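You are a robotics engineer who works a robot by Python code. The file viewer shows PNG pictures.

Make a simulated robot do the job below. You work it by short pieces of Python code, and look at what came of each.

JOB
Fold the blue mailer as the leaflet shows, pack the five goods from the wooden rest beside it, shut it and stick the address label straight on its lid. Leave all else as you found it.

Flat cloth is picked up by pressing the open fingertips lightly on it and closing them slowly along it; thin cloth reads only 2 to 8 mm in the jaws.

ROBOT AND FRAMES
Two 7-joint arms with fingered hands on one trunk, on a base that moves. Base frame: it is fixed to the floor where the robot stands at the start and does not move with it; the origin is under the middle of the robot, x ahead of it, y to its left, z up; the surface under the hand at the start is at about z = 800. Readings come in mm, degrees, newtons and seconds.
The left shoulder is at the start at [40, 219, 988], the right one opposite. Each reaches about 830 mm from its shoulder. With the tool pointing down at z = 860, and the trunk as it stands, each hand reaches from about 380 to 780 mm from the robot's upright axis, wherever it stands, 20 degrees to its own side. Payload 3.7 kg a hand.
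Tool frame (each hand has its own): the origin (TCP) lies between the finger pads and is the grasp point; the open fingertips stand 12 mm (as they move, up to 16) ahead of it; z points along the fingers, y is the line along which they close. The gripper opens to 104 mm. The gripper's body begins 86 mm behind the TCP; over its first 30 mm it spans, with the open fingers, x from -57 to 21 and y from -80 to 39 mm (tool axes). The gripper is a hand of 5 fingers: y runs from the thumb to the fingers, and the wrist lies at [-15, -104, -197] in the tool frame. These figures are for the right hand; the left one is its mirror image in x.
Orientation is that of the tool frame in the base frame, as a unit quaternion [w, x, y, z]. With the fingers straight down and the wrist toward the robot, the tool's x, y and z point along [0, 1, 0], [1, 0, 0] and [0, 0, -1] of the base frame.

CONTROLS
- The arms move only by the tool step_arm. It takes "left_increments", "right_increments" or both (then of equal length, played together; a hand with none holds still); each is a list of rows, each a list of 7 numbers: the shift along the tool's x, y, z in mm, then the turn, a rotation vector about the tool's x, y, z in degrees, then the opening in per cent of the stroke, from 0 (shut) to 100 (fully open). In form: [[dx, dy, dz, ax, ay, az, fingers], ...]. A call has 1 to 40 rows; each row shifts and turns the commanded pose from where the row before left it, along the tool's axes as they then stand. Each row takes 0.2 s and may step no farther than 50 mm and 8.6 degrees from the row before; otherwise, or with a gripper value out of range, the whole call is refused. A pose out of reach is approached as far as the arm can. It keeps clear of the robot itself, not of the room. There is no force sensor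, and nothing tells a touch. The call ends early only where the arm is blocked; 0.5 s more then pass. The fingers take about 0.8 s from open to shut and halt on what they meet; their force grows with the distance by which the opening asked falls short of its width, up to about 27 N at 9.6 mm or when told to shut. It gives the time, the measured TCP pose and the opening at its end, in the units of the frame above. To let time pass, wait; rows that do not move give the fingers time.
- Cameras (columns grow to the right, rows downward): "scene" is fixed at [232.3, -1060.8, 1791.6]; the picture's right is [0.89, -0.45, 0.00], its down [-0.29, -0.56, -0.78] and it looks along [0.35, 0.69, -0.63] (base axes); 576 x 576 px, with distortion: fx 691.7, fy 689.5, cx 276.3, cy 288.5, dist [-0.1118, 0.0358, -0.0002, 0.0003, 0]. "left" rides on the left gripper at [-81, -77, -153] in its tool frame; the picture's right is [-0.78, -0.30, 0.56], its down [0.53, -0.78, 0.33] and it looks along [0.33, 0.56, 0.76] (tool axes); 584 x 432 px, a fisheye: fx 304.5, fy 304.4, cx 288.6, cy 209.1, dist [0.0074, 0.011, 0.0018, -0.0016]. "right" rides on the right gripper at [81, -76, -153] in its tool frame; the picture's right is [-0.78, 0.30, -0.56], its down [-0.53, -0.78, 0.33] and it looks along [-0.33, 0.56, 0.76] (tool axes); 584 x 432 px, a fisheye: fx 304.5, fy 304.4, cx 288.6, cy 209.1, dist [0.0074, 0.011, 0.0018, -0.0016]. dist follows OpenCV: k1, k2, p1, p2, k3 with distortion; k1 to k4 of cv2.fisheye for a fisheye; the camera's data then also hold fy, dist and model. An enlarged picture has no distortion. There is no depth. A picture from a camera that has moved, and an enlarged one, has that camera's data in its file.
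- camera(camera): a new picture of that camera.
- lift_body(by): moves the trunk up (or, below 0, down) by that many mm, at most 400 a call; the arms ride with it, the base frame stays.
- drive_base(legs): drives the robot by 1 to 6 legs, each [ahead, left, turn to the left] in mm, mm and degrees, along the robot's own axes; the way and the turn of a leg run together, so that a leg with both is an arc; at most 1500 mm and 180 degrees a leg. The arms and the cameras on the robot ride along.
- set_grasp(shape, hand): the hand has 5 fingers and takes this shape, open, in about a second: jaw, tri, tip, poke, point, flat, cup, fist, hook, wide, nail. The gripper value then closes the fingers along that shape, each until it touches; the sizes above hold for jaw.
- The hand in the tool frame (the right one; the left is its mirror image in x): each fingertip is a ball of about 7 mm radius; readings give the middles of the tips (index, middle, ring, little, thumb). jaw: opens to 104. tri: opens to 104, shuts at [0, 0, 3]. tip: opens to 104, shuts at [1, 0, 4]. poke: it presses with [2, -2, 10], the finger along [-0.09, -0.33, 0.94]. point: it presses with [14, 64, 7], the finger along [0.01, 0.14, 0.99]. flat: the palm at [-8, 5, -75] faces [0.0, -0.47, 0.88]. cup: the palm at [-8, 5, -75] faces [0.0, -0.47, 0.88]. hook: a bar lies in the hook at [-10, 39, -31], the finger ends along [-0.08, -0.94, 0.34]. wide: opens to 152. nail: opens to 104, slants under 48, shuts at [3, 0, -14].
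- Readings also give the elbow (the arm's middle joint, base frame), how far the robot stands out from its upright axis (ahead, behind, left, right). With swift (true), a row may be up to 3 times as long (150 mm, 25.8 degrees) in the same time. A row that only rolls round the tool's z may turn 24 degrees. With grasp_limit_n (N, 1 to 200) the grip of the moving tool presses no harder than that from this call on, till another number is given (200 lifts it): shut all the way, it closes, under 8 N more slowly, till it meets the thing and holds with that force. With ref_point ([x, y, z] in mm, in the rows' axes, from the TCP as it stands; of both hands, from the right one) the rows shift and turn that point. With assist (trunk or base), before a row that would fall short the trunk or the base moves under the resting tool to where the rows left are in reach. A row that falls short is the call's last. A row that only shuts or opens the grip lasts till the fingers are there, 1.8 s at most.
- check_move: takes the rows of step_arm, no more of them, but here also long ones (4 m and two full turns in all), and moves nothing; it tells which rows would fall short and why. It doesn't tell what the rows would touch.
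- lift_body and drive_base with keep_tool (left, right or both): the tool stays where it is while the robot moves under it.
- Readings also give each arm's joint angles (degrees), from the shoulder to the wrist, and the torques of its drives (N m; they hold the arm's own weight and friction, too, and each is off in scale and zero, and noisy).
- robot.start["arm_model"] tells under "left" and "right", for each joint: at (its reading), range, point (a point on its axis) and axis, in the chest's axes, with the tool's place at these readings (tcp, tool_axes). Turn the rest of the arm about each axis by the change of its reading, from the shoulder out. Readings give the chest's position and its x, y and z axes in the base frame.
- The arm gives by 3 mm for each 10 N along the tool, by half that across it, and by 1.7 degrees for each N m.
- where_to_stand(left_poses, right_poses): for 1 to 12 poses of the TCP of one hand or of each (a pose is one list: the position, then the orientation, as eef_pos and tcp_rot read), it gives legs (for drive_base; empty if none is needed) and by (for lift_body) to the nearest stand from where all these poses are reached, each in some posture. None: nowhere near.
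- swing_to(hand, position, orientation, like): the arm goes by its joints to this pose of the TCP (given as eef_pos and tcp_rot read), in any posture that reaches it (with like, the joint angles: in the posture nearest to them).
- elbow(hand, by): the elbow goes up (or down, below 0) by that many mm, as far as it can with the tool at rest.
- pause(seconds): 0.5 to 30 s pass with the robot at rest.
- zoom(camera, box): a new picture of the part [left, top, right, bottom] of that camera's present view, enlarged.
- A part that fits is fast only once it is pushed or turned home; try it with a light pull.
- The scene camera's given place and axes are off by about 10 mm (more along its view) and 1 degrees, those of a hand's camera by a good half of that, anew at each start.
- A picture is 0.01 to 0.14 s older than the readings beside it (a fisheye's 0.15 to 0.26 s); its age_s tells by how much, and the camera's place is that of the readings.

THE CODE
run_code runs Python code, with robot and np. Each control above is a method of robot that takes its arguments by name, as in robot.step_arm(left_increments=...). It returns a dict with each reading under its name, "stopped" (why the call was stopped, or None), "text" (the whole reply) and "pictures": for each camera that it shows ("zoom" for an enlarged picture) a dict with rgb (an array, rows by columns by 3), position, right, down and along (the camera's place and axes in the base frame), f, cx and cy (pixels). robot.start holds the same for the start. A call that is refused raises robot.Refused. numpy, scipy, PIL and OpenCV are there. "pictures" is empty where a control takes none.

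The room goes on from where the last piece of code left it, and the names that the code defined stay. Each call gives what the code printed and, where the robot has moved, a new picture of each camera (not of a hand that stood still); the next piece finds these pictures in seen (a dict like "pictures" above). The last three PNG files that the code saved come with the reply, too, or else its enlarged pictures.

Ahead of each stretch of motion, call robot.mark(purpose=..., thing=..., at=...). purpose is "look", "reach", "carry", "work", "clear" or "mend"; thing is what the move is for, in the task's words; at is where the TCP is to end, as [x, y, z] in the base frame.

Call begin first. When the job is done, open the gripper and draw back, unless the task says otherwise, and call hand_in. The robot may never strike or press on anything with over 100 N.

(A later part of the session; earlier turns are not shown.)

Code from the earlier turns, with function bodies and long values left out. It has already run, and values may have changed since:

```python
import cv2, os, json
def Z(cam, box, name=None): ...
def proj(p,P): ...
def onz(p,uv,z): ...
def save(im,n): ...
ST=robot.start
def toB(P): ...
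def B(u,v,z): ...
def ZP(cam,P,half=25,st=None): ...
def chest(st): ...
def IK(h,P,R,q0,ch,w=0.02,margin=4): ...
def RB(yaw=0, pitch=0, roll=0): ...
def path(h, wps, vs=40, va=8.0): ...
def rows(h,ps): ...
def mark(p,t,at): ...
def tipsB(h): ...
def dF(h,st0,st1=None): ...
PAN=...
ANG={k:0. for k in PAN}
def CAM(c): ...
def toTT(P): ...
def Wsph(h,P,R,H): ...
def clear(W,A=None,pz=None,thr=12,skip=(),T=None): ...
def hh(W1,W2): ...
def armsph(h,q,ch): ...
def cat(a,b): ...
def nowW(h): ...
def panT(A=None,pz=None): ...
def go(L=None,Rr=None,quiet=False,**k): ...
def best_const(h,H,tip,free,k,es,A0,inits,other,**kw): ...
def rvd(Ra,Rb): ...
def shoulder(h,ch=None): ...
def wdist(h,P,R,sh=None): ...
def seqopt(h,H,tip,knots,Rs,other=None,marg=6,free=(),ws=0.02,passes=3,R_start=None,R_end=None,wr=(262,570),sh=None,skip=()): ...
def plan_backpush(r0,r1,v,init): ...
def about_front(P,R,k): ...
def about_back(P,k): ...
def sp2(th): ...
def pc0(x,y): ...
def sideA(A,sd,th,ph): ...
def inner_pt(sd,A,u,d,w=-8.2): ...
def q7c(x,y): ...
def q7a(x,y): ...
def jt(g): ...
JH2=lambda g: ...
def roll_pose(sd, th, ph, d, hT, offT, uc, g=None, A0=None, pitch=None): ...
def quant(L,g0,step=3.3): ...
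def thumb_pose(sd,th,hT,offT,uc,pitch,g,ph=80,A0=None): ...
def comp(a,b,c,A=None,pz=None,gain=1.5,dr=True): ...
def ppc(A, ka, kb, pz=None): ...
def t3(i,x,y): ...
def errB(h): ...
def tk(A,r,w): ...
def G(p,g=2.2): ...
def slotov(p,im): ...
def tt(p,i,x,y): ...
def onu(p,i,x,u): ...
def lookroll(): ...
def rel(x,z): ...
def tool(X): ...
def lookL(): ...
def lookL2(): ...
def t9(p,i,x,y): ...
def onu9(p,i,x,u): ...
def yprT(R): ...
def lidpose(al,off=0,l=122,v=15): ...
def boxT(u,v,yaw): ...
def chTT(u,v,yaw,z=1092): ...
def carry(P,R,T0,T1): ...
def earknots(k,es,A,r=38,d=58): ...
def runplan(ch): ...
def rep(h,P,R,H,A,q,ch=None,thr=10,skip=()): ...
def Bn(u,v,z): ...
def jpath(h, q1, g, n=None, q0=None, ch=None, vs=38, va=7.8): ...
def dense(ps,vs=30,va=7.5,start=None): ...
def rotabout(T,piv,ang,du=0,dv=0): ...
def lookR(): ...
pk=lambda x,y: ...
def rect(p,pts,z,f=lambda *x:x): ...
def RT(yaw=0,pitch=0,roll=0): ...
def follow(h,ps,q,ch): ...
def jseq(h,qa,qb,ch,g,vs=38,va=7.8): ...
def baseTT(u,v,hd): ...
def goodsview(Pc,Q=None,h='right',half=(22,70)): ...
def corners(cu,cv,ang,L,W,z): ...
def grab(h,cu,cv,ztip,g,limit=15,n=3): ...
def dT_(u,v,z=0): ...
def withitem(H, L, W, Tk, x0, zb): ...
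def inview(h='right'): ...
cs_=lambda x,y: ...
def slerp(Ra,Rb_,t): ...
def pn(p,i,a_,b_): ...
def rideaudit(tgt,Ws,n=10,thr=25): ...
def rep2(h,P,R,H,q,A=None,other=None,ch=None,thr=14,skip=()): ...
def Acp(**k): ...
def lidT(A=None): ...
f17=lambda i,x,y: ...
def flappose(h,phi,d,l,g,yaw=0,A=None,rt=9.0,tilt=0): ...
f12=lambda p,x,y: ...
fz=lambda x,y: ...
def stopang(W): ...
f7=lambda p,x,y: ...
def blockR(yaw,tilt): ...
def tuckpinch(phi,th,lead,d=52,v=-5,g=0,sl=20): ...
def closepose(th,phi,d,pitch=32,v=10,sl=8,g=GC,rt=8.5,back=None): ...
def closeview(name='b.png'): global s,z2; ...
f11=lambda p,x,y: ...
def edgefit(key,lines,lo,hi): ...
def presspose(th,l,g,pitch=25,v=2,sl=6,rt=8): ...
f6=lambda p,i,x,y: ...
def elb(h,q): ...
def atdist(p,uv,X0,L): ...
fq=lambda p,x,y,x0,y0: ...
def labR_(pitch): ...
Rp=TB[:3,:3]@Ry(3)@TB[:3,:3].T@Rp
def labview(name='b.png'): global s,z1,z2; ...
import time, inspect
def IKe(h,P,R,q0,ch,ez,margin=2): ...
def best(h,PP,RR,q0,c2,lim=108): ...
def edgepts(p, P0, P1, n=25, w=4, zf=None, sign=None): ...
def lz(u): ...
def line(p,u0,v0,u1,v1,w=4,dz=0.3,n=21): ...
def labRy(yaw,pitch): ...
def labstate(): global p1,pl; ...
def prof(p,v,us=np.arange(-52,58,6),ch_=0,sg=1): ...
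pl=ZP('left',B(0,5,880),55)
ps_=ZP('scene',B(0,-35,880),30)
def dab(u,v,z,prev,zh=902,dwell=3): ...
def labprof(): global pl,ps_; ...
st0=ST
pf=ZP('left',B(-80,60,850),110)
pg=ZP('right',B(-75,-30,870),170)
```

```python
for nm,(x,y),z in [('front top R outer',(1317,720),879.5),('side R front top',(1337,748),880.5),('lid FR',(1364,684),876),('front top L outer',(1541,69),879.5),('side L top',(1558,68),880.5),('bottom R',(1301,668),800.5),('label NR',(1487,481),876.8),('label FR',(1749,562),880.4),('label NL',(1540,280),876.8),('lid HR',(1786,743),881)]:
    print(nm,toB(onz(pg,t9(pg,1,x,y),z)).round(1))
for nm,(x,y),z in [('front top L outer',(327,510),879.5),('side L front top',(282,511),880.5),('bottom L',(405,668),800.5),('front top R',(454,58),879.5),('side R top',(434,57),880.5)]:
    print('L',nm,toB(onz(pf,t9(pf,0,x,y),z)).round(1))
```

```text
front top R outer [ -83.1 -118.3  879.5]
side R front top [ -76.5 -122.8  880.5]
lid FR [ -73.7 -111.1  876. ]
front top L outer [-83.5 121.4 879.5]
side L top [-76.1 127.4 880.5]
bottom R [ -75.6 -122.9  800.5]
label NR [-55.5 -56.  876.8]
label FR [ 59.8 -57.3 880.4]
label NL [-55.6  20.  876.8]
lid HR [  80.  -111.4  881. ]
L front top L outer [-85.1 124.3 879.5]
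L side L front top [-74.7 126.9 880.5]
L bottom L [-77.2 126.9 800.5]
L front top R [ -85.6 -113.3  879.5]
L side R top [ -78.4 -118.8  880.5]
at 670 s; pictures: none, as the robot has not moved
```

```python
for k in PAN: print(k,PAN[k][0],PAN[k][3])
for a_ in (90,88,86,84.6,83):
    A=dict(ANG); A['front']=a_; T=panT(A,None)
    pts=np.array([toB(T['eFL'][:3,:3]@np.array([x,y,0.])+T['eFL'][:3,3]) for x,y in PAN['eFL'][3]]); print(a_,pts[:,[0,2]].round(1).tolist())
T=panT(); print('spine',np.array([toB(T['sL'][:3,:3]@np.array([x,y,0.])+T['sL'][:3,3]) for x,y in PAN['sL'][3]]).round(1))
print('tuck',np.array([toB(T['tuck'][:3,:3]@np.array([x,y,0.])+T['tuck'][:3,3]) for x,y in PAN['tuck'][3]]).round(1))
import os,glob
print(sorted([(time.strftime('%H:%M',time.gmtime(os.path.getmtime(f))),f) for f in glob.glob('*.*')]))
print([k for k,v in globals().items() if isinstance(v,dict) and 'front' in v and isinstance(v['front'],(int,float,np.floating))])
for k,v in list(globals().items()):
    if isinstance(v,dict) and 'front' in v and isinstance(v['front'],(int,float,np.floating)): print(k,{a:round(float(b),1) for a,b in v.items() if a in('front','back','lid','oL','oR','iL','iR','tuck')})
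```

```text
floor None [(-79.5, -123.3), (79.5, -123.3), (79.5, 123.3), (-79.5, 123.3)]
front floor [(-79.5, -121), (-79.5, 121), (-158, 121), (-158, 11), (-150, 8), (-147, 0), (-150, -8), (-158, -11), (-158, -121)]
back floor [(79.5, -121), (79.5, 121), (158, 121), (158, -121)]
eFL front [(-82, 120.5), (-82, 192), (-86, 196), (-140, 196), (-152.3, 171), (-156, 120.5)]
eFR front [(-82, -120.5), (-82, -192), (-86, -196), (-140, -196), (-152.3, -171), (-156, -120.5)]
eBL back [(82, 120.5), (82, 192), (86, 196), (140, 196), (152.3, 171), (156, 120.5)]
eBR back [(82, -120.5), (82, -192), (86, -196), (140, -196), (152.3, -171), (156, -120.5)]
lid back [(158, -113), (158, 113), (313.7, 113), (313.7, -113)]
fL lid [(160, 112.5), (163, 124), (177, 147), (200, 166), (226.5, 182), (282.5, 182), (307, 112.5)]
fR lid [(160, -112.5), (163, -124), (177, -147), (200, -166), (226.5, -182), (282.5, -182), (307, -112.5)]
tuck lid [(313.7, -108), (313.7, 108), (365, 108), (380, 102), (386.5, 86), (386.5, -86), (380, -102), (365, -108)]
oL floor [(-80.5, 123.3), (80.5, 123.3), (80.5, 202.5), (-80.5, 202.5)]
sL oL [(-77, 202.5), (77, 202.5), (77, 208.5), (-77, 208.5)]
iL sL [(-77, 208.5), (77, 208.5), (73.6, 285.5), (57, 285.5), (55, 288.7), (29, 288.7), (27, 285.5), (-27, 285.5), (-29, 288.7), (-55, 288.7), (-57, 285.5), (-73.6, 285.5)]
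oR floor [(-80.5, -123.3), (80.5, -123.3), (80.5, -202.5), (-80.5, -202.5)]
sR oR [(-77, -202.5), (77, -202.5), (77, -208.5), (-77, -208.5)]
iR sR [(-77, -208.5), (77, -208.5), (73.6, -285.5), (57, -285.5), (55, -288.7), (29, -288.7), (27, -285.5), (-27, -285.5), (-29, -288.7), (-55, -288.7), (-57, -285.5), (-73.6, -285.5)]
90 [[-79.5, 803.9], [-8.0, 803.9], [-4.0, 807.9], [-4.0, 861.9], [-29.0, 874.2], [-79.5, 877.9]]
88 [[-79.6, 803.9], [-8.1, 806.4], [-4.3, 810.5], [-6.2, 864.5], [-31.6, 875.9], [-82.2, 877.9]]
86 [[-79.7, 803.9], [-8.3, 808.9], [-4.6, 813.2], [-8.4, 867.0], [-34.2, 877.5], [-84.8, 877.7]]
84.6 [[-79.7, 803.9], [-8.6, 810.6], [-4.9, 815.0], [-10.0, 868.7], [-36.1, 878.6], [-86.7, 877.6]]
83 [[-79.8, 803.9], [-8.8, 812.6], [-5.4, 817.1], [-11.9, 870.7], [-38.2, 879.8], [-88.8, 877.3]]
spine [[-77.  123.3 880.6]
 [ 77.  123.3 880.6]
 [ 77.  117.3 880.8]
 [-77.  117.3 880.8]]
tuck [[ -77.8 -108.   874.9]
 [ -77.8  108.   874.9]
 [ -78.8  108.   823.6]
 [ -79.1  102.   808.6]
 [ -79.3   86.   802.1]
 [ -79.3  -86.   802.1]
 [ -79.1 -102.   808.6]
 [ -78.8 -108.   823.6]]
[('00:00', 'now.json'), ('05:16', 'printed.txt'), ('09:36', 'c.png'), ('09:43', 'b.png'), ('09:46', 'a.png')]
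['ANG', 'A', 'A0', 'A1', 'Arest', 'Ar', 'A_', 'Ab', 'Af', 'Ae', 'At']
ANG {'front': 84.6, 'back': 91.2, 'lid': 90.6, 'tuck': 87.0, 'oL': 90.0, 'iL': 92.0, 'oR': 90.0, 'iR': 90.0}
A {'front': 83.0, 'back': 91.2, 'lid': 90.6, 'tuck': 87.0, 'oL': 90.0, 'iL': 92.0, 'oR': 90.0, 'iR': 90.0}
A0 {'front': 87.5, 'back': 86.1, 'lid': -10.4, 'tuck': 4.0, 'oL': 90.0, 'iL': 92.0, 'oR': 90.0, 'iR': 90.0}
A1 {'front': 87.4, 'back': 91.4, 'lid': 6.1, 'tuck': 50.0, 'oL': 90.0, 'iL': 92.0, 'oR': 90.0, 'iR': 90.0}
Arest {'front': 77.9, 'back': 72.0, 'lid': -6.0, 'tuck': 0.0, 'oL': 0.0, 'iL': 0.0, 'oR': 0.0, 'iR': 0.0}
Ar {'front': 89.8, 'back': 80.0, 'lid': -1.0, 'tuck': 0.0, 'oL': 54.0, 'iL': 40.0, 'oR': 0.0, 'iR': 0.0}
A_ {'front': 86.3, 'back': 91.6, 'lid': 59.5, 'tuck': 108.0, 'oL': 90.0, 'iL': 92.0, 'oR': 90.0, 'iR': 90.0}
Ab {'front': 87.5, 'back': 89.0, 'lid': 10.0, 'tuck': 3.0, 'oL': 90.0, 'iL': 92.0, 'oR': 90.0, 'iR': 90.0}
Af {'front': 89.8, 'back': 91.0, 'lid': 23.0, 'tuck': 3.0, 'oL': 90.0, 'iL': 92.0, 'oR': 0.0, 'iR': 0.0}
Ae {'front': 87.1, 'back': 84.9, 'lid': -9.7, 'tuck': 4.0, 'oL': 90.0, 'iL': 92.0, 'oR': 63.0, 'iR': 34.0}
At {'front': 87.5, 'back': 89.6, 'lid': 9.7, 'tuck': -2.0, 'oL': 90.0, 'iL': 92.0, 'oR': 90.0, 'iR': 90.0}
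at 670 s; pictures: none, as the robot has not moved
```

```python
wr=[(B(-41,-21,905),Rp,5,1),(B(-55,-55,950),RB(74,3),40,2),(B(-85,-135,985),RB(60,5),85,3),(B(-100,-215,1000),RB(48,8),100,3)]
RR_=path('right',wr)
ch=chest(ST); qR=np.array(ST['right_joint angles']); W2=cat(nowW('left'),armsph('left',np.array(ST['left_joint angles']),ch))
for Pr,Rr_,gr in RR_:
    qR,e1=IK('right',Pr,Rr_,qR,ch); W1=cat(Wsph('right',Pr,Rr_,JH2(gr)),armsph('right',qR,ch))
    print(round(e1),qR.round(0),toTT(elb('right',qR)).round(0),hh(W1,W2),clear(W1,thr=20))
print(robot.check_move(right_increments=rows('right',RR_))['text'])
```

```text
0 [ 83.  23. -99.  90. 106. -47. -34.] [-340. -285. 1165.] (130.2, 'middle1', 'indexT') [('lid', 'middleT', 15.3)]
0 [ 85.  29. -99.  98. 102. -44. -27.] [-361. -308. 1180.] (149.8, 'ring1', 'indexT') []
0 [  88.   35. -100.  105.   99.  -42.  -20.] [-385. -328. 1194.] (164.0, 'ring1', 'indexT') []
0 [  90.   41. -100.  110.   96.  -41.  -15.] [-413. -347. 1202.] (192.2, 'ring2', 'indexT') []
0 [  91.   47. -100.  115.   93.  -40.  -10.] [-444. -363. 1209.] (214.7, 'indexT', 'indexT') []
0 [  93.   54. -100.  120.   92.  -40.   -6.] [-477. -375. 1213.] (233.5, 'indexT', 'indexT') []
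0 [  93.   59. -100.  122.   91.  -40.   -6.] [-508. -383. 1213.] (257.8, 'indexT', 'indexT') []
0 [  94.   65. -100.  124.   91.  -39.   -6.] [-540. -388. 1213.] (283.0, 'indexT', 'indexT') []
0 [  94.   71. -100.  125.   92.  -39.   -6.] [-570. -390. 1212.] (309.0, 'indexT', 'indexT') []
every row is in reach
right fingertips at the last pose, as now bent (base frame): [[354.0, -202.0, 996.0], [365.0, -215.0, 997.0], [379.0, -226.0, 1001.0], [389.0, -236.0, 1013.0], [344.0, -220.0, 995.0]]
at 670 s; pictures: scene
```

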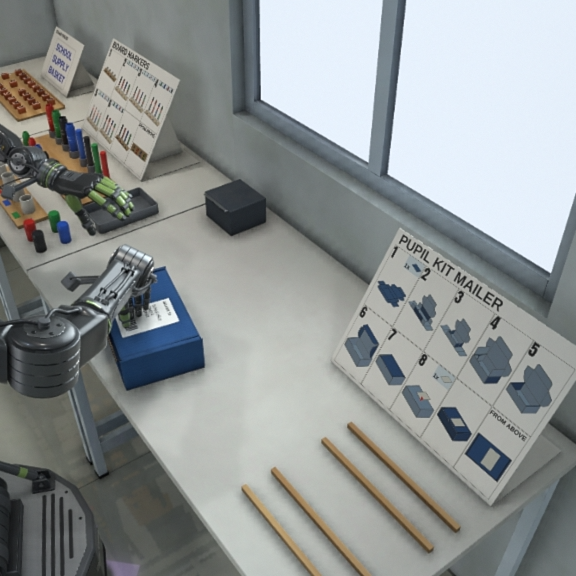

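```python
mark('clear','blue mailer',RR_[-1][0])
go(Rr=RR_)
ps_=ZP('scene',B(0,0,850),75); pl=ZP('left',B(0,0,870),110); pr=ZP('right',B(0,0,870),120)
save(np.hstack([cv2.resize(G(p,g_),(660,660),interpolation=cv2.INTER_CUBIC) for p,g_ in((ps_,1.2),(pl,1.4),(pr,1.3))]),'a.png')
```

```text
right B [ -99.5 -214.6  997.4] err [ 0.5  0.4 -2.6] rot [ 0.1 -0.  -0.1] gap 96.1 q [97, 71, -103, 126, 92, -39, -5]
at 676 s; pictures: scene, right, a.png
```

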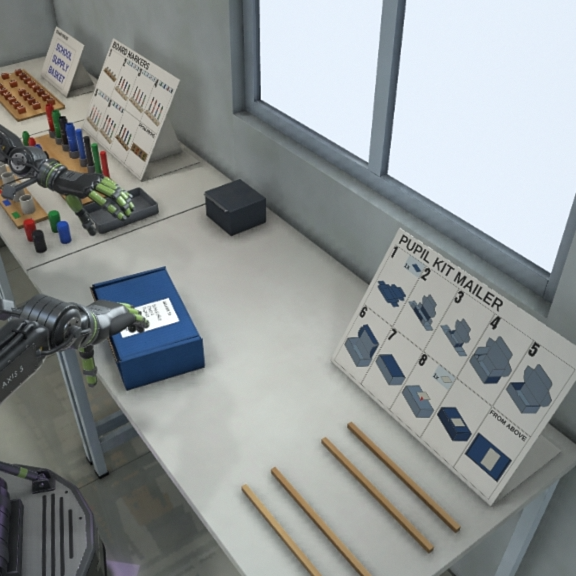

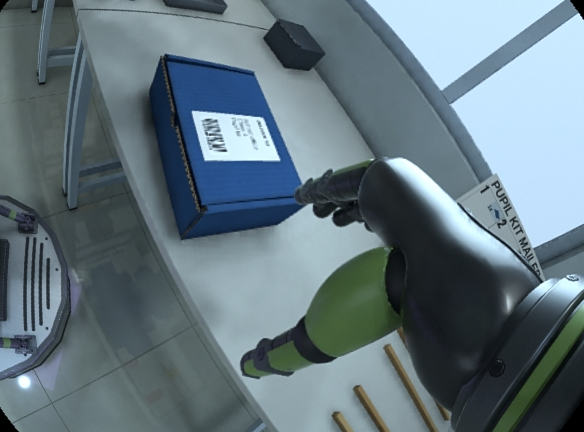

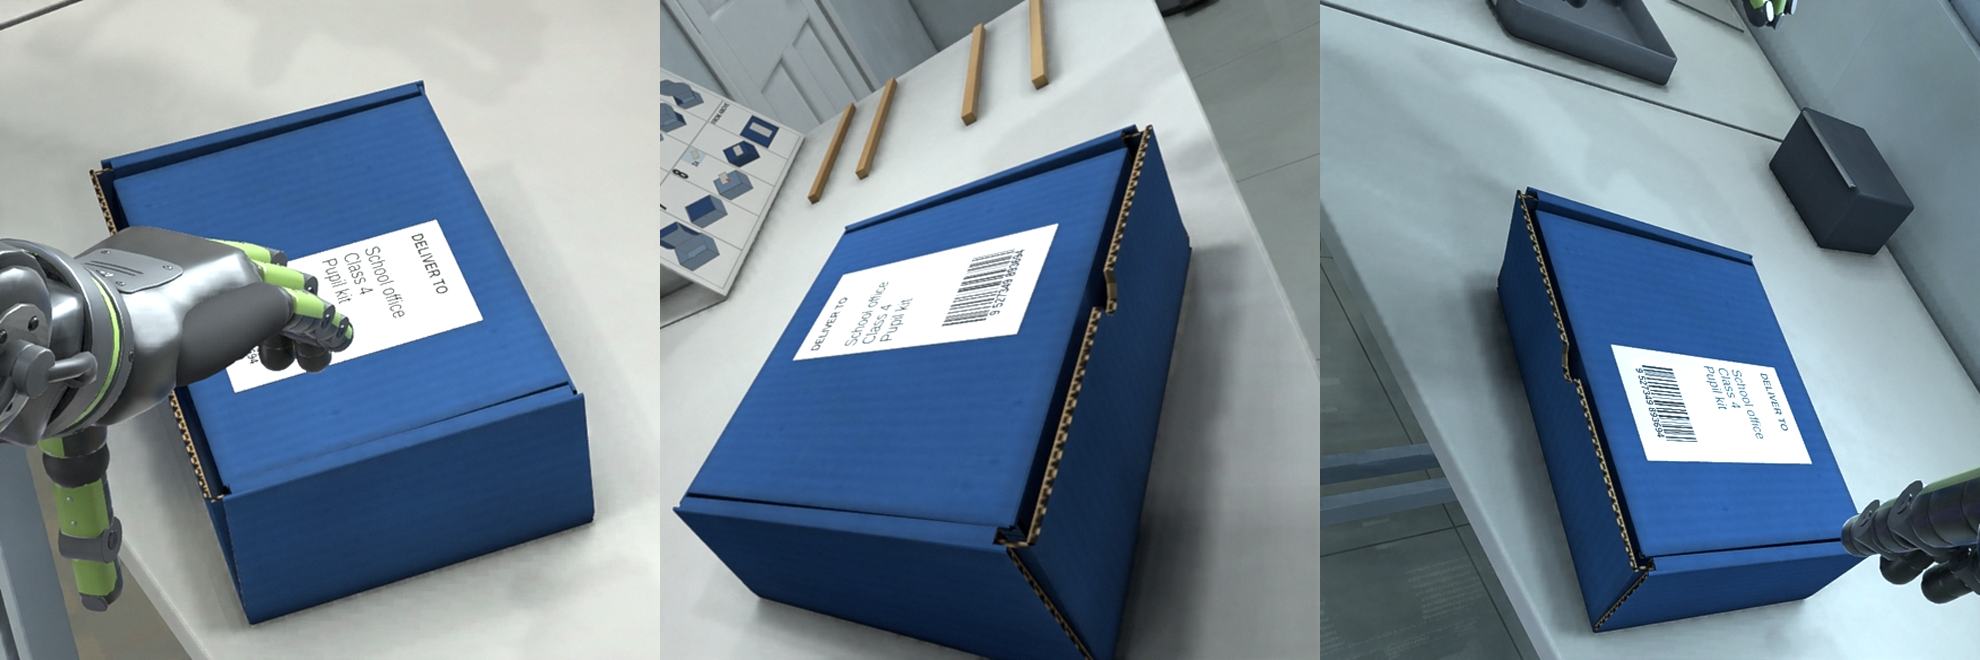

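```python
C={}
for nm,(x,y),z in [('NL',(1611,345),876.8),('FL',(1778,367),880.4),('FR',(1812,464),880.4),('NR',(1646,460),876.8),('lidFL',(1537,213),876),('lidHL',(1750,262),881),('lidFR',(1643,555),876)]:
    C[nm]=toB(onz(pr,f6(pr,2,x,y),z)); print(nm,C[nm].round(1))
ang=lambda a,b:np.degrees(np.arctan2(*(C[b]-C[a])[[1,0]]))
print('label long',ang('NL','FL'),ang('NR','FR'),'lid side',ang('lidFL','lidHL'),'| label short',ang('NR','NL')-90,ang('FR','FL')-90,'lid front',ang('lidFR','lidFL')-90)
now=robot.camera(camera='scene')['pictures']['scene']['rgb']; st=robot.start['pictures']['scene']['rgb']
save(np.hstack([cv2.resize(st,(960,960),interpolation=cv2.INTER_CUBIC),cv2.resize(now,(960,960),interpolation=cv2.INTER_CUBIC)]),'a.png')
lf=Z('scene',[385,350,535,500]); save(cv2.resize(lf['rgb'],(1100,1100),interpolation=cv2.INTER_CUBIC),'b.png')
```

```text
NL [-54.4  19.5 876.8]
FL [ 64.2  19.8 880.4]
FR [ 59.4 -57.8 880.4]
NR [-55.9 -56.1 876.8]
lidFL [-73.5 111.  876. ]
lidHL [ 78.6 116.4 881. ]
lidFR [ -73.7 -110.4  876. ]
label long 0.19068655177580154 -0.8780334481313041 lid side 2.069333735616015 | label short -1.1814345857080468 -3.577538388626863 lid front -0.052531108890988776
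at 680 s; pictures: a.png, b.png
```

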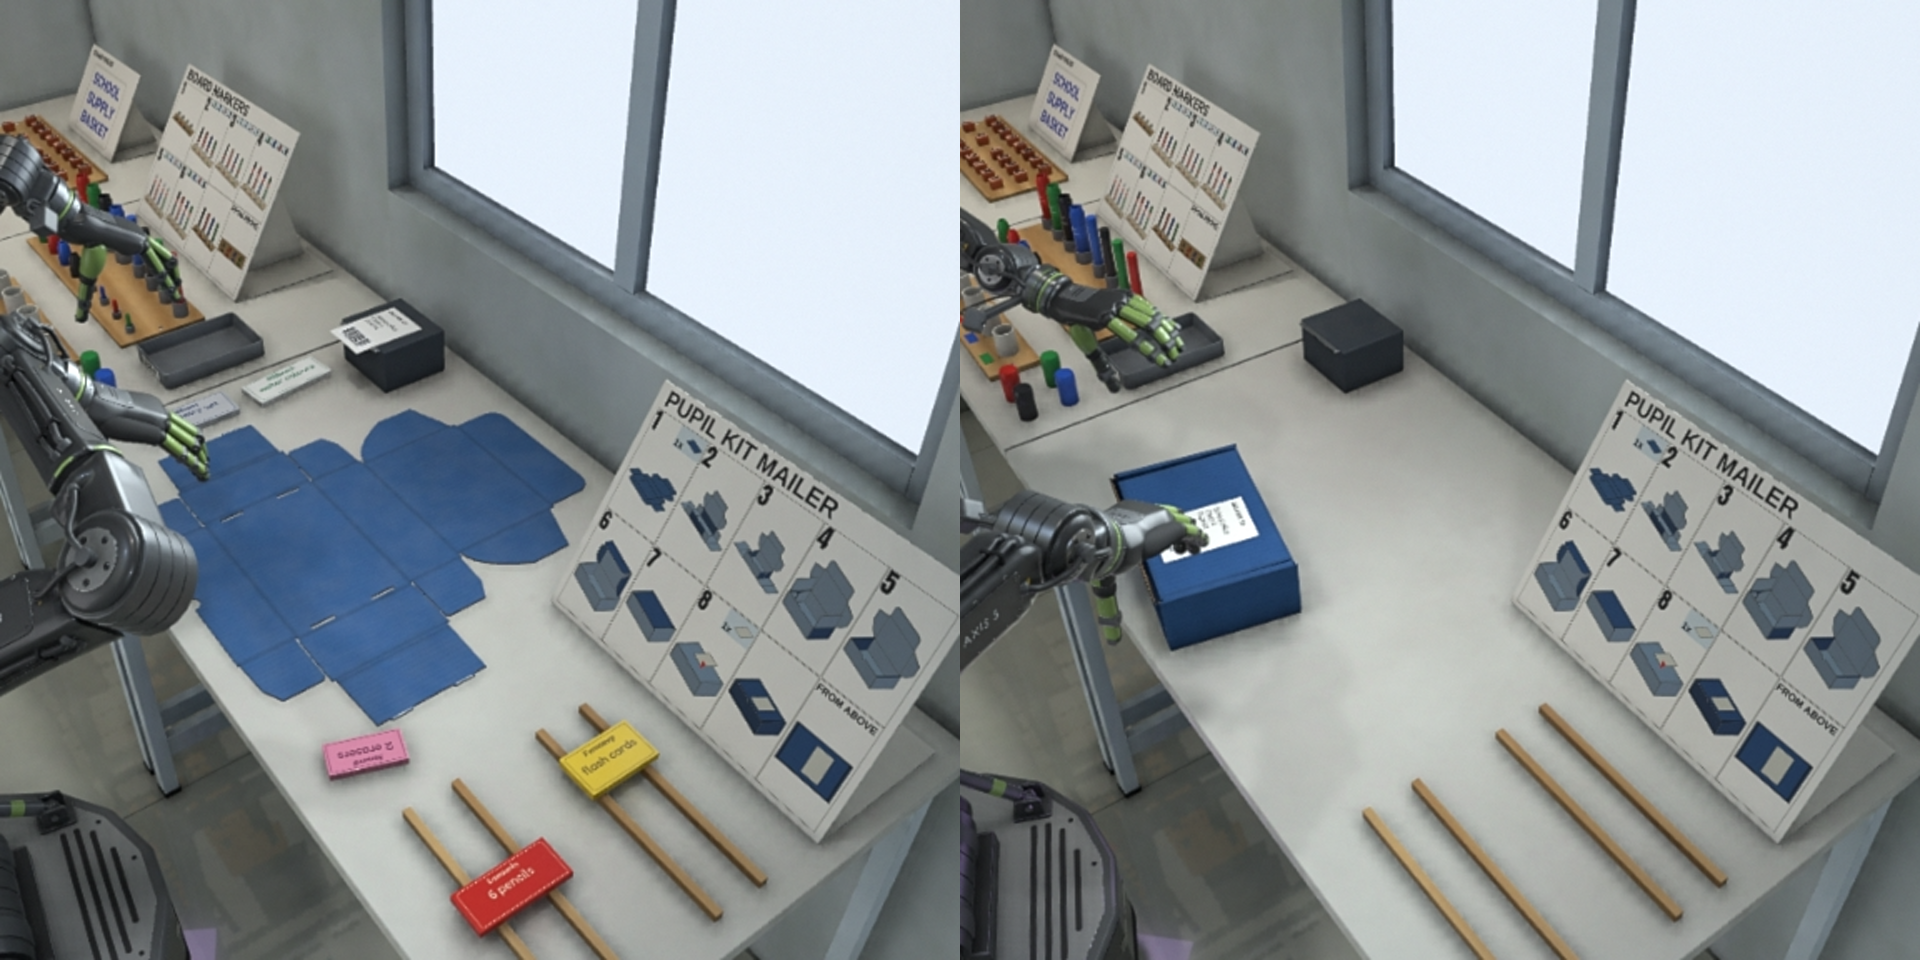

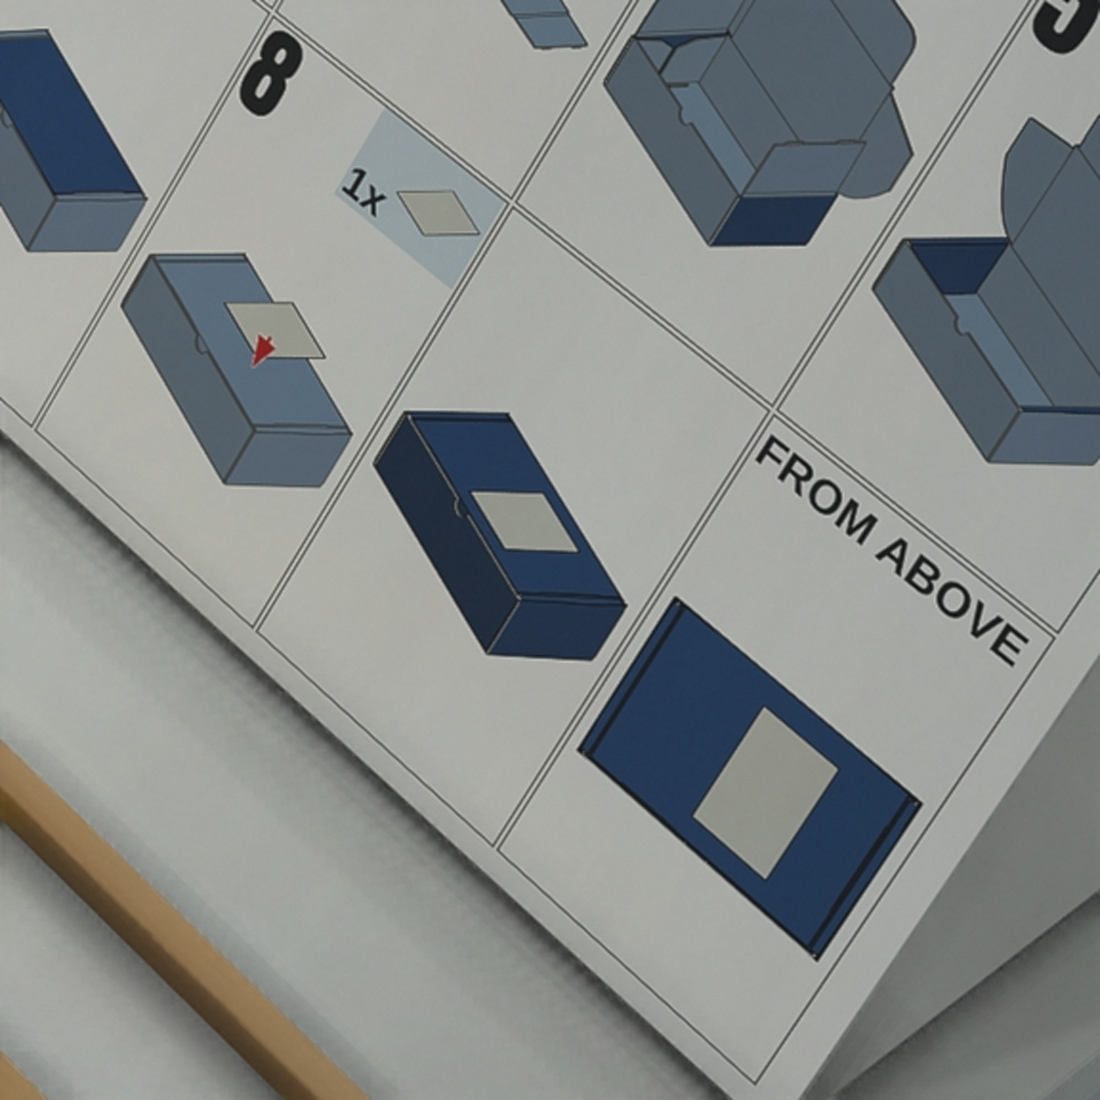

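Request:
hand_in()

```text
Handed in.
```

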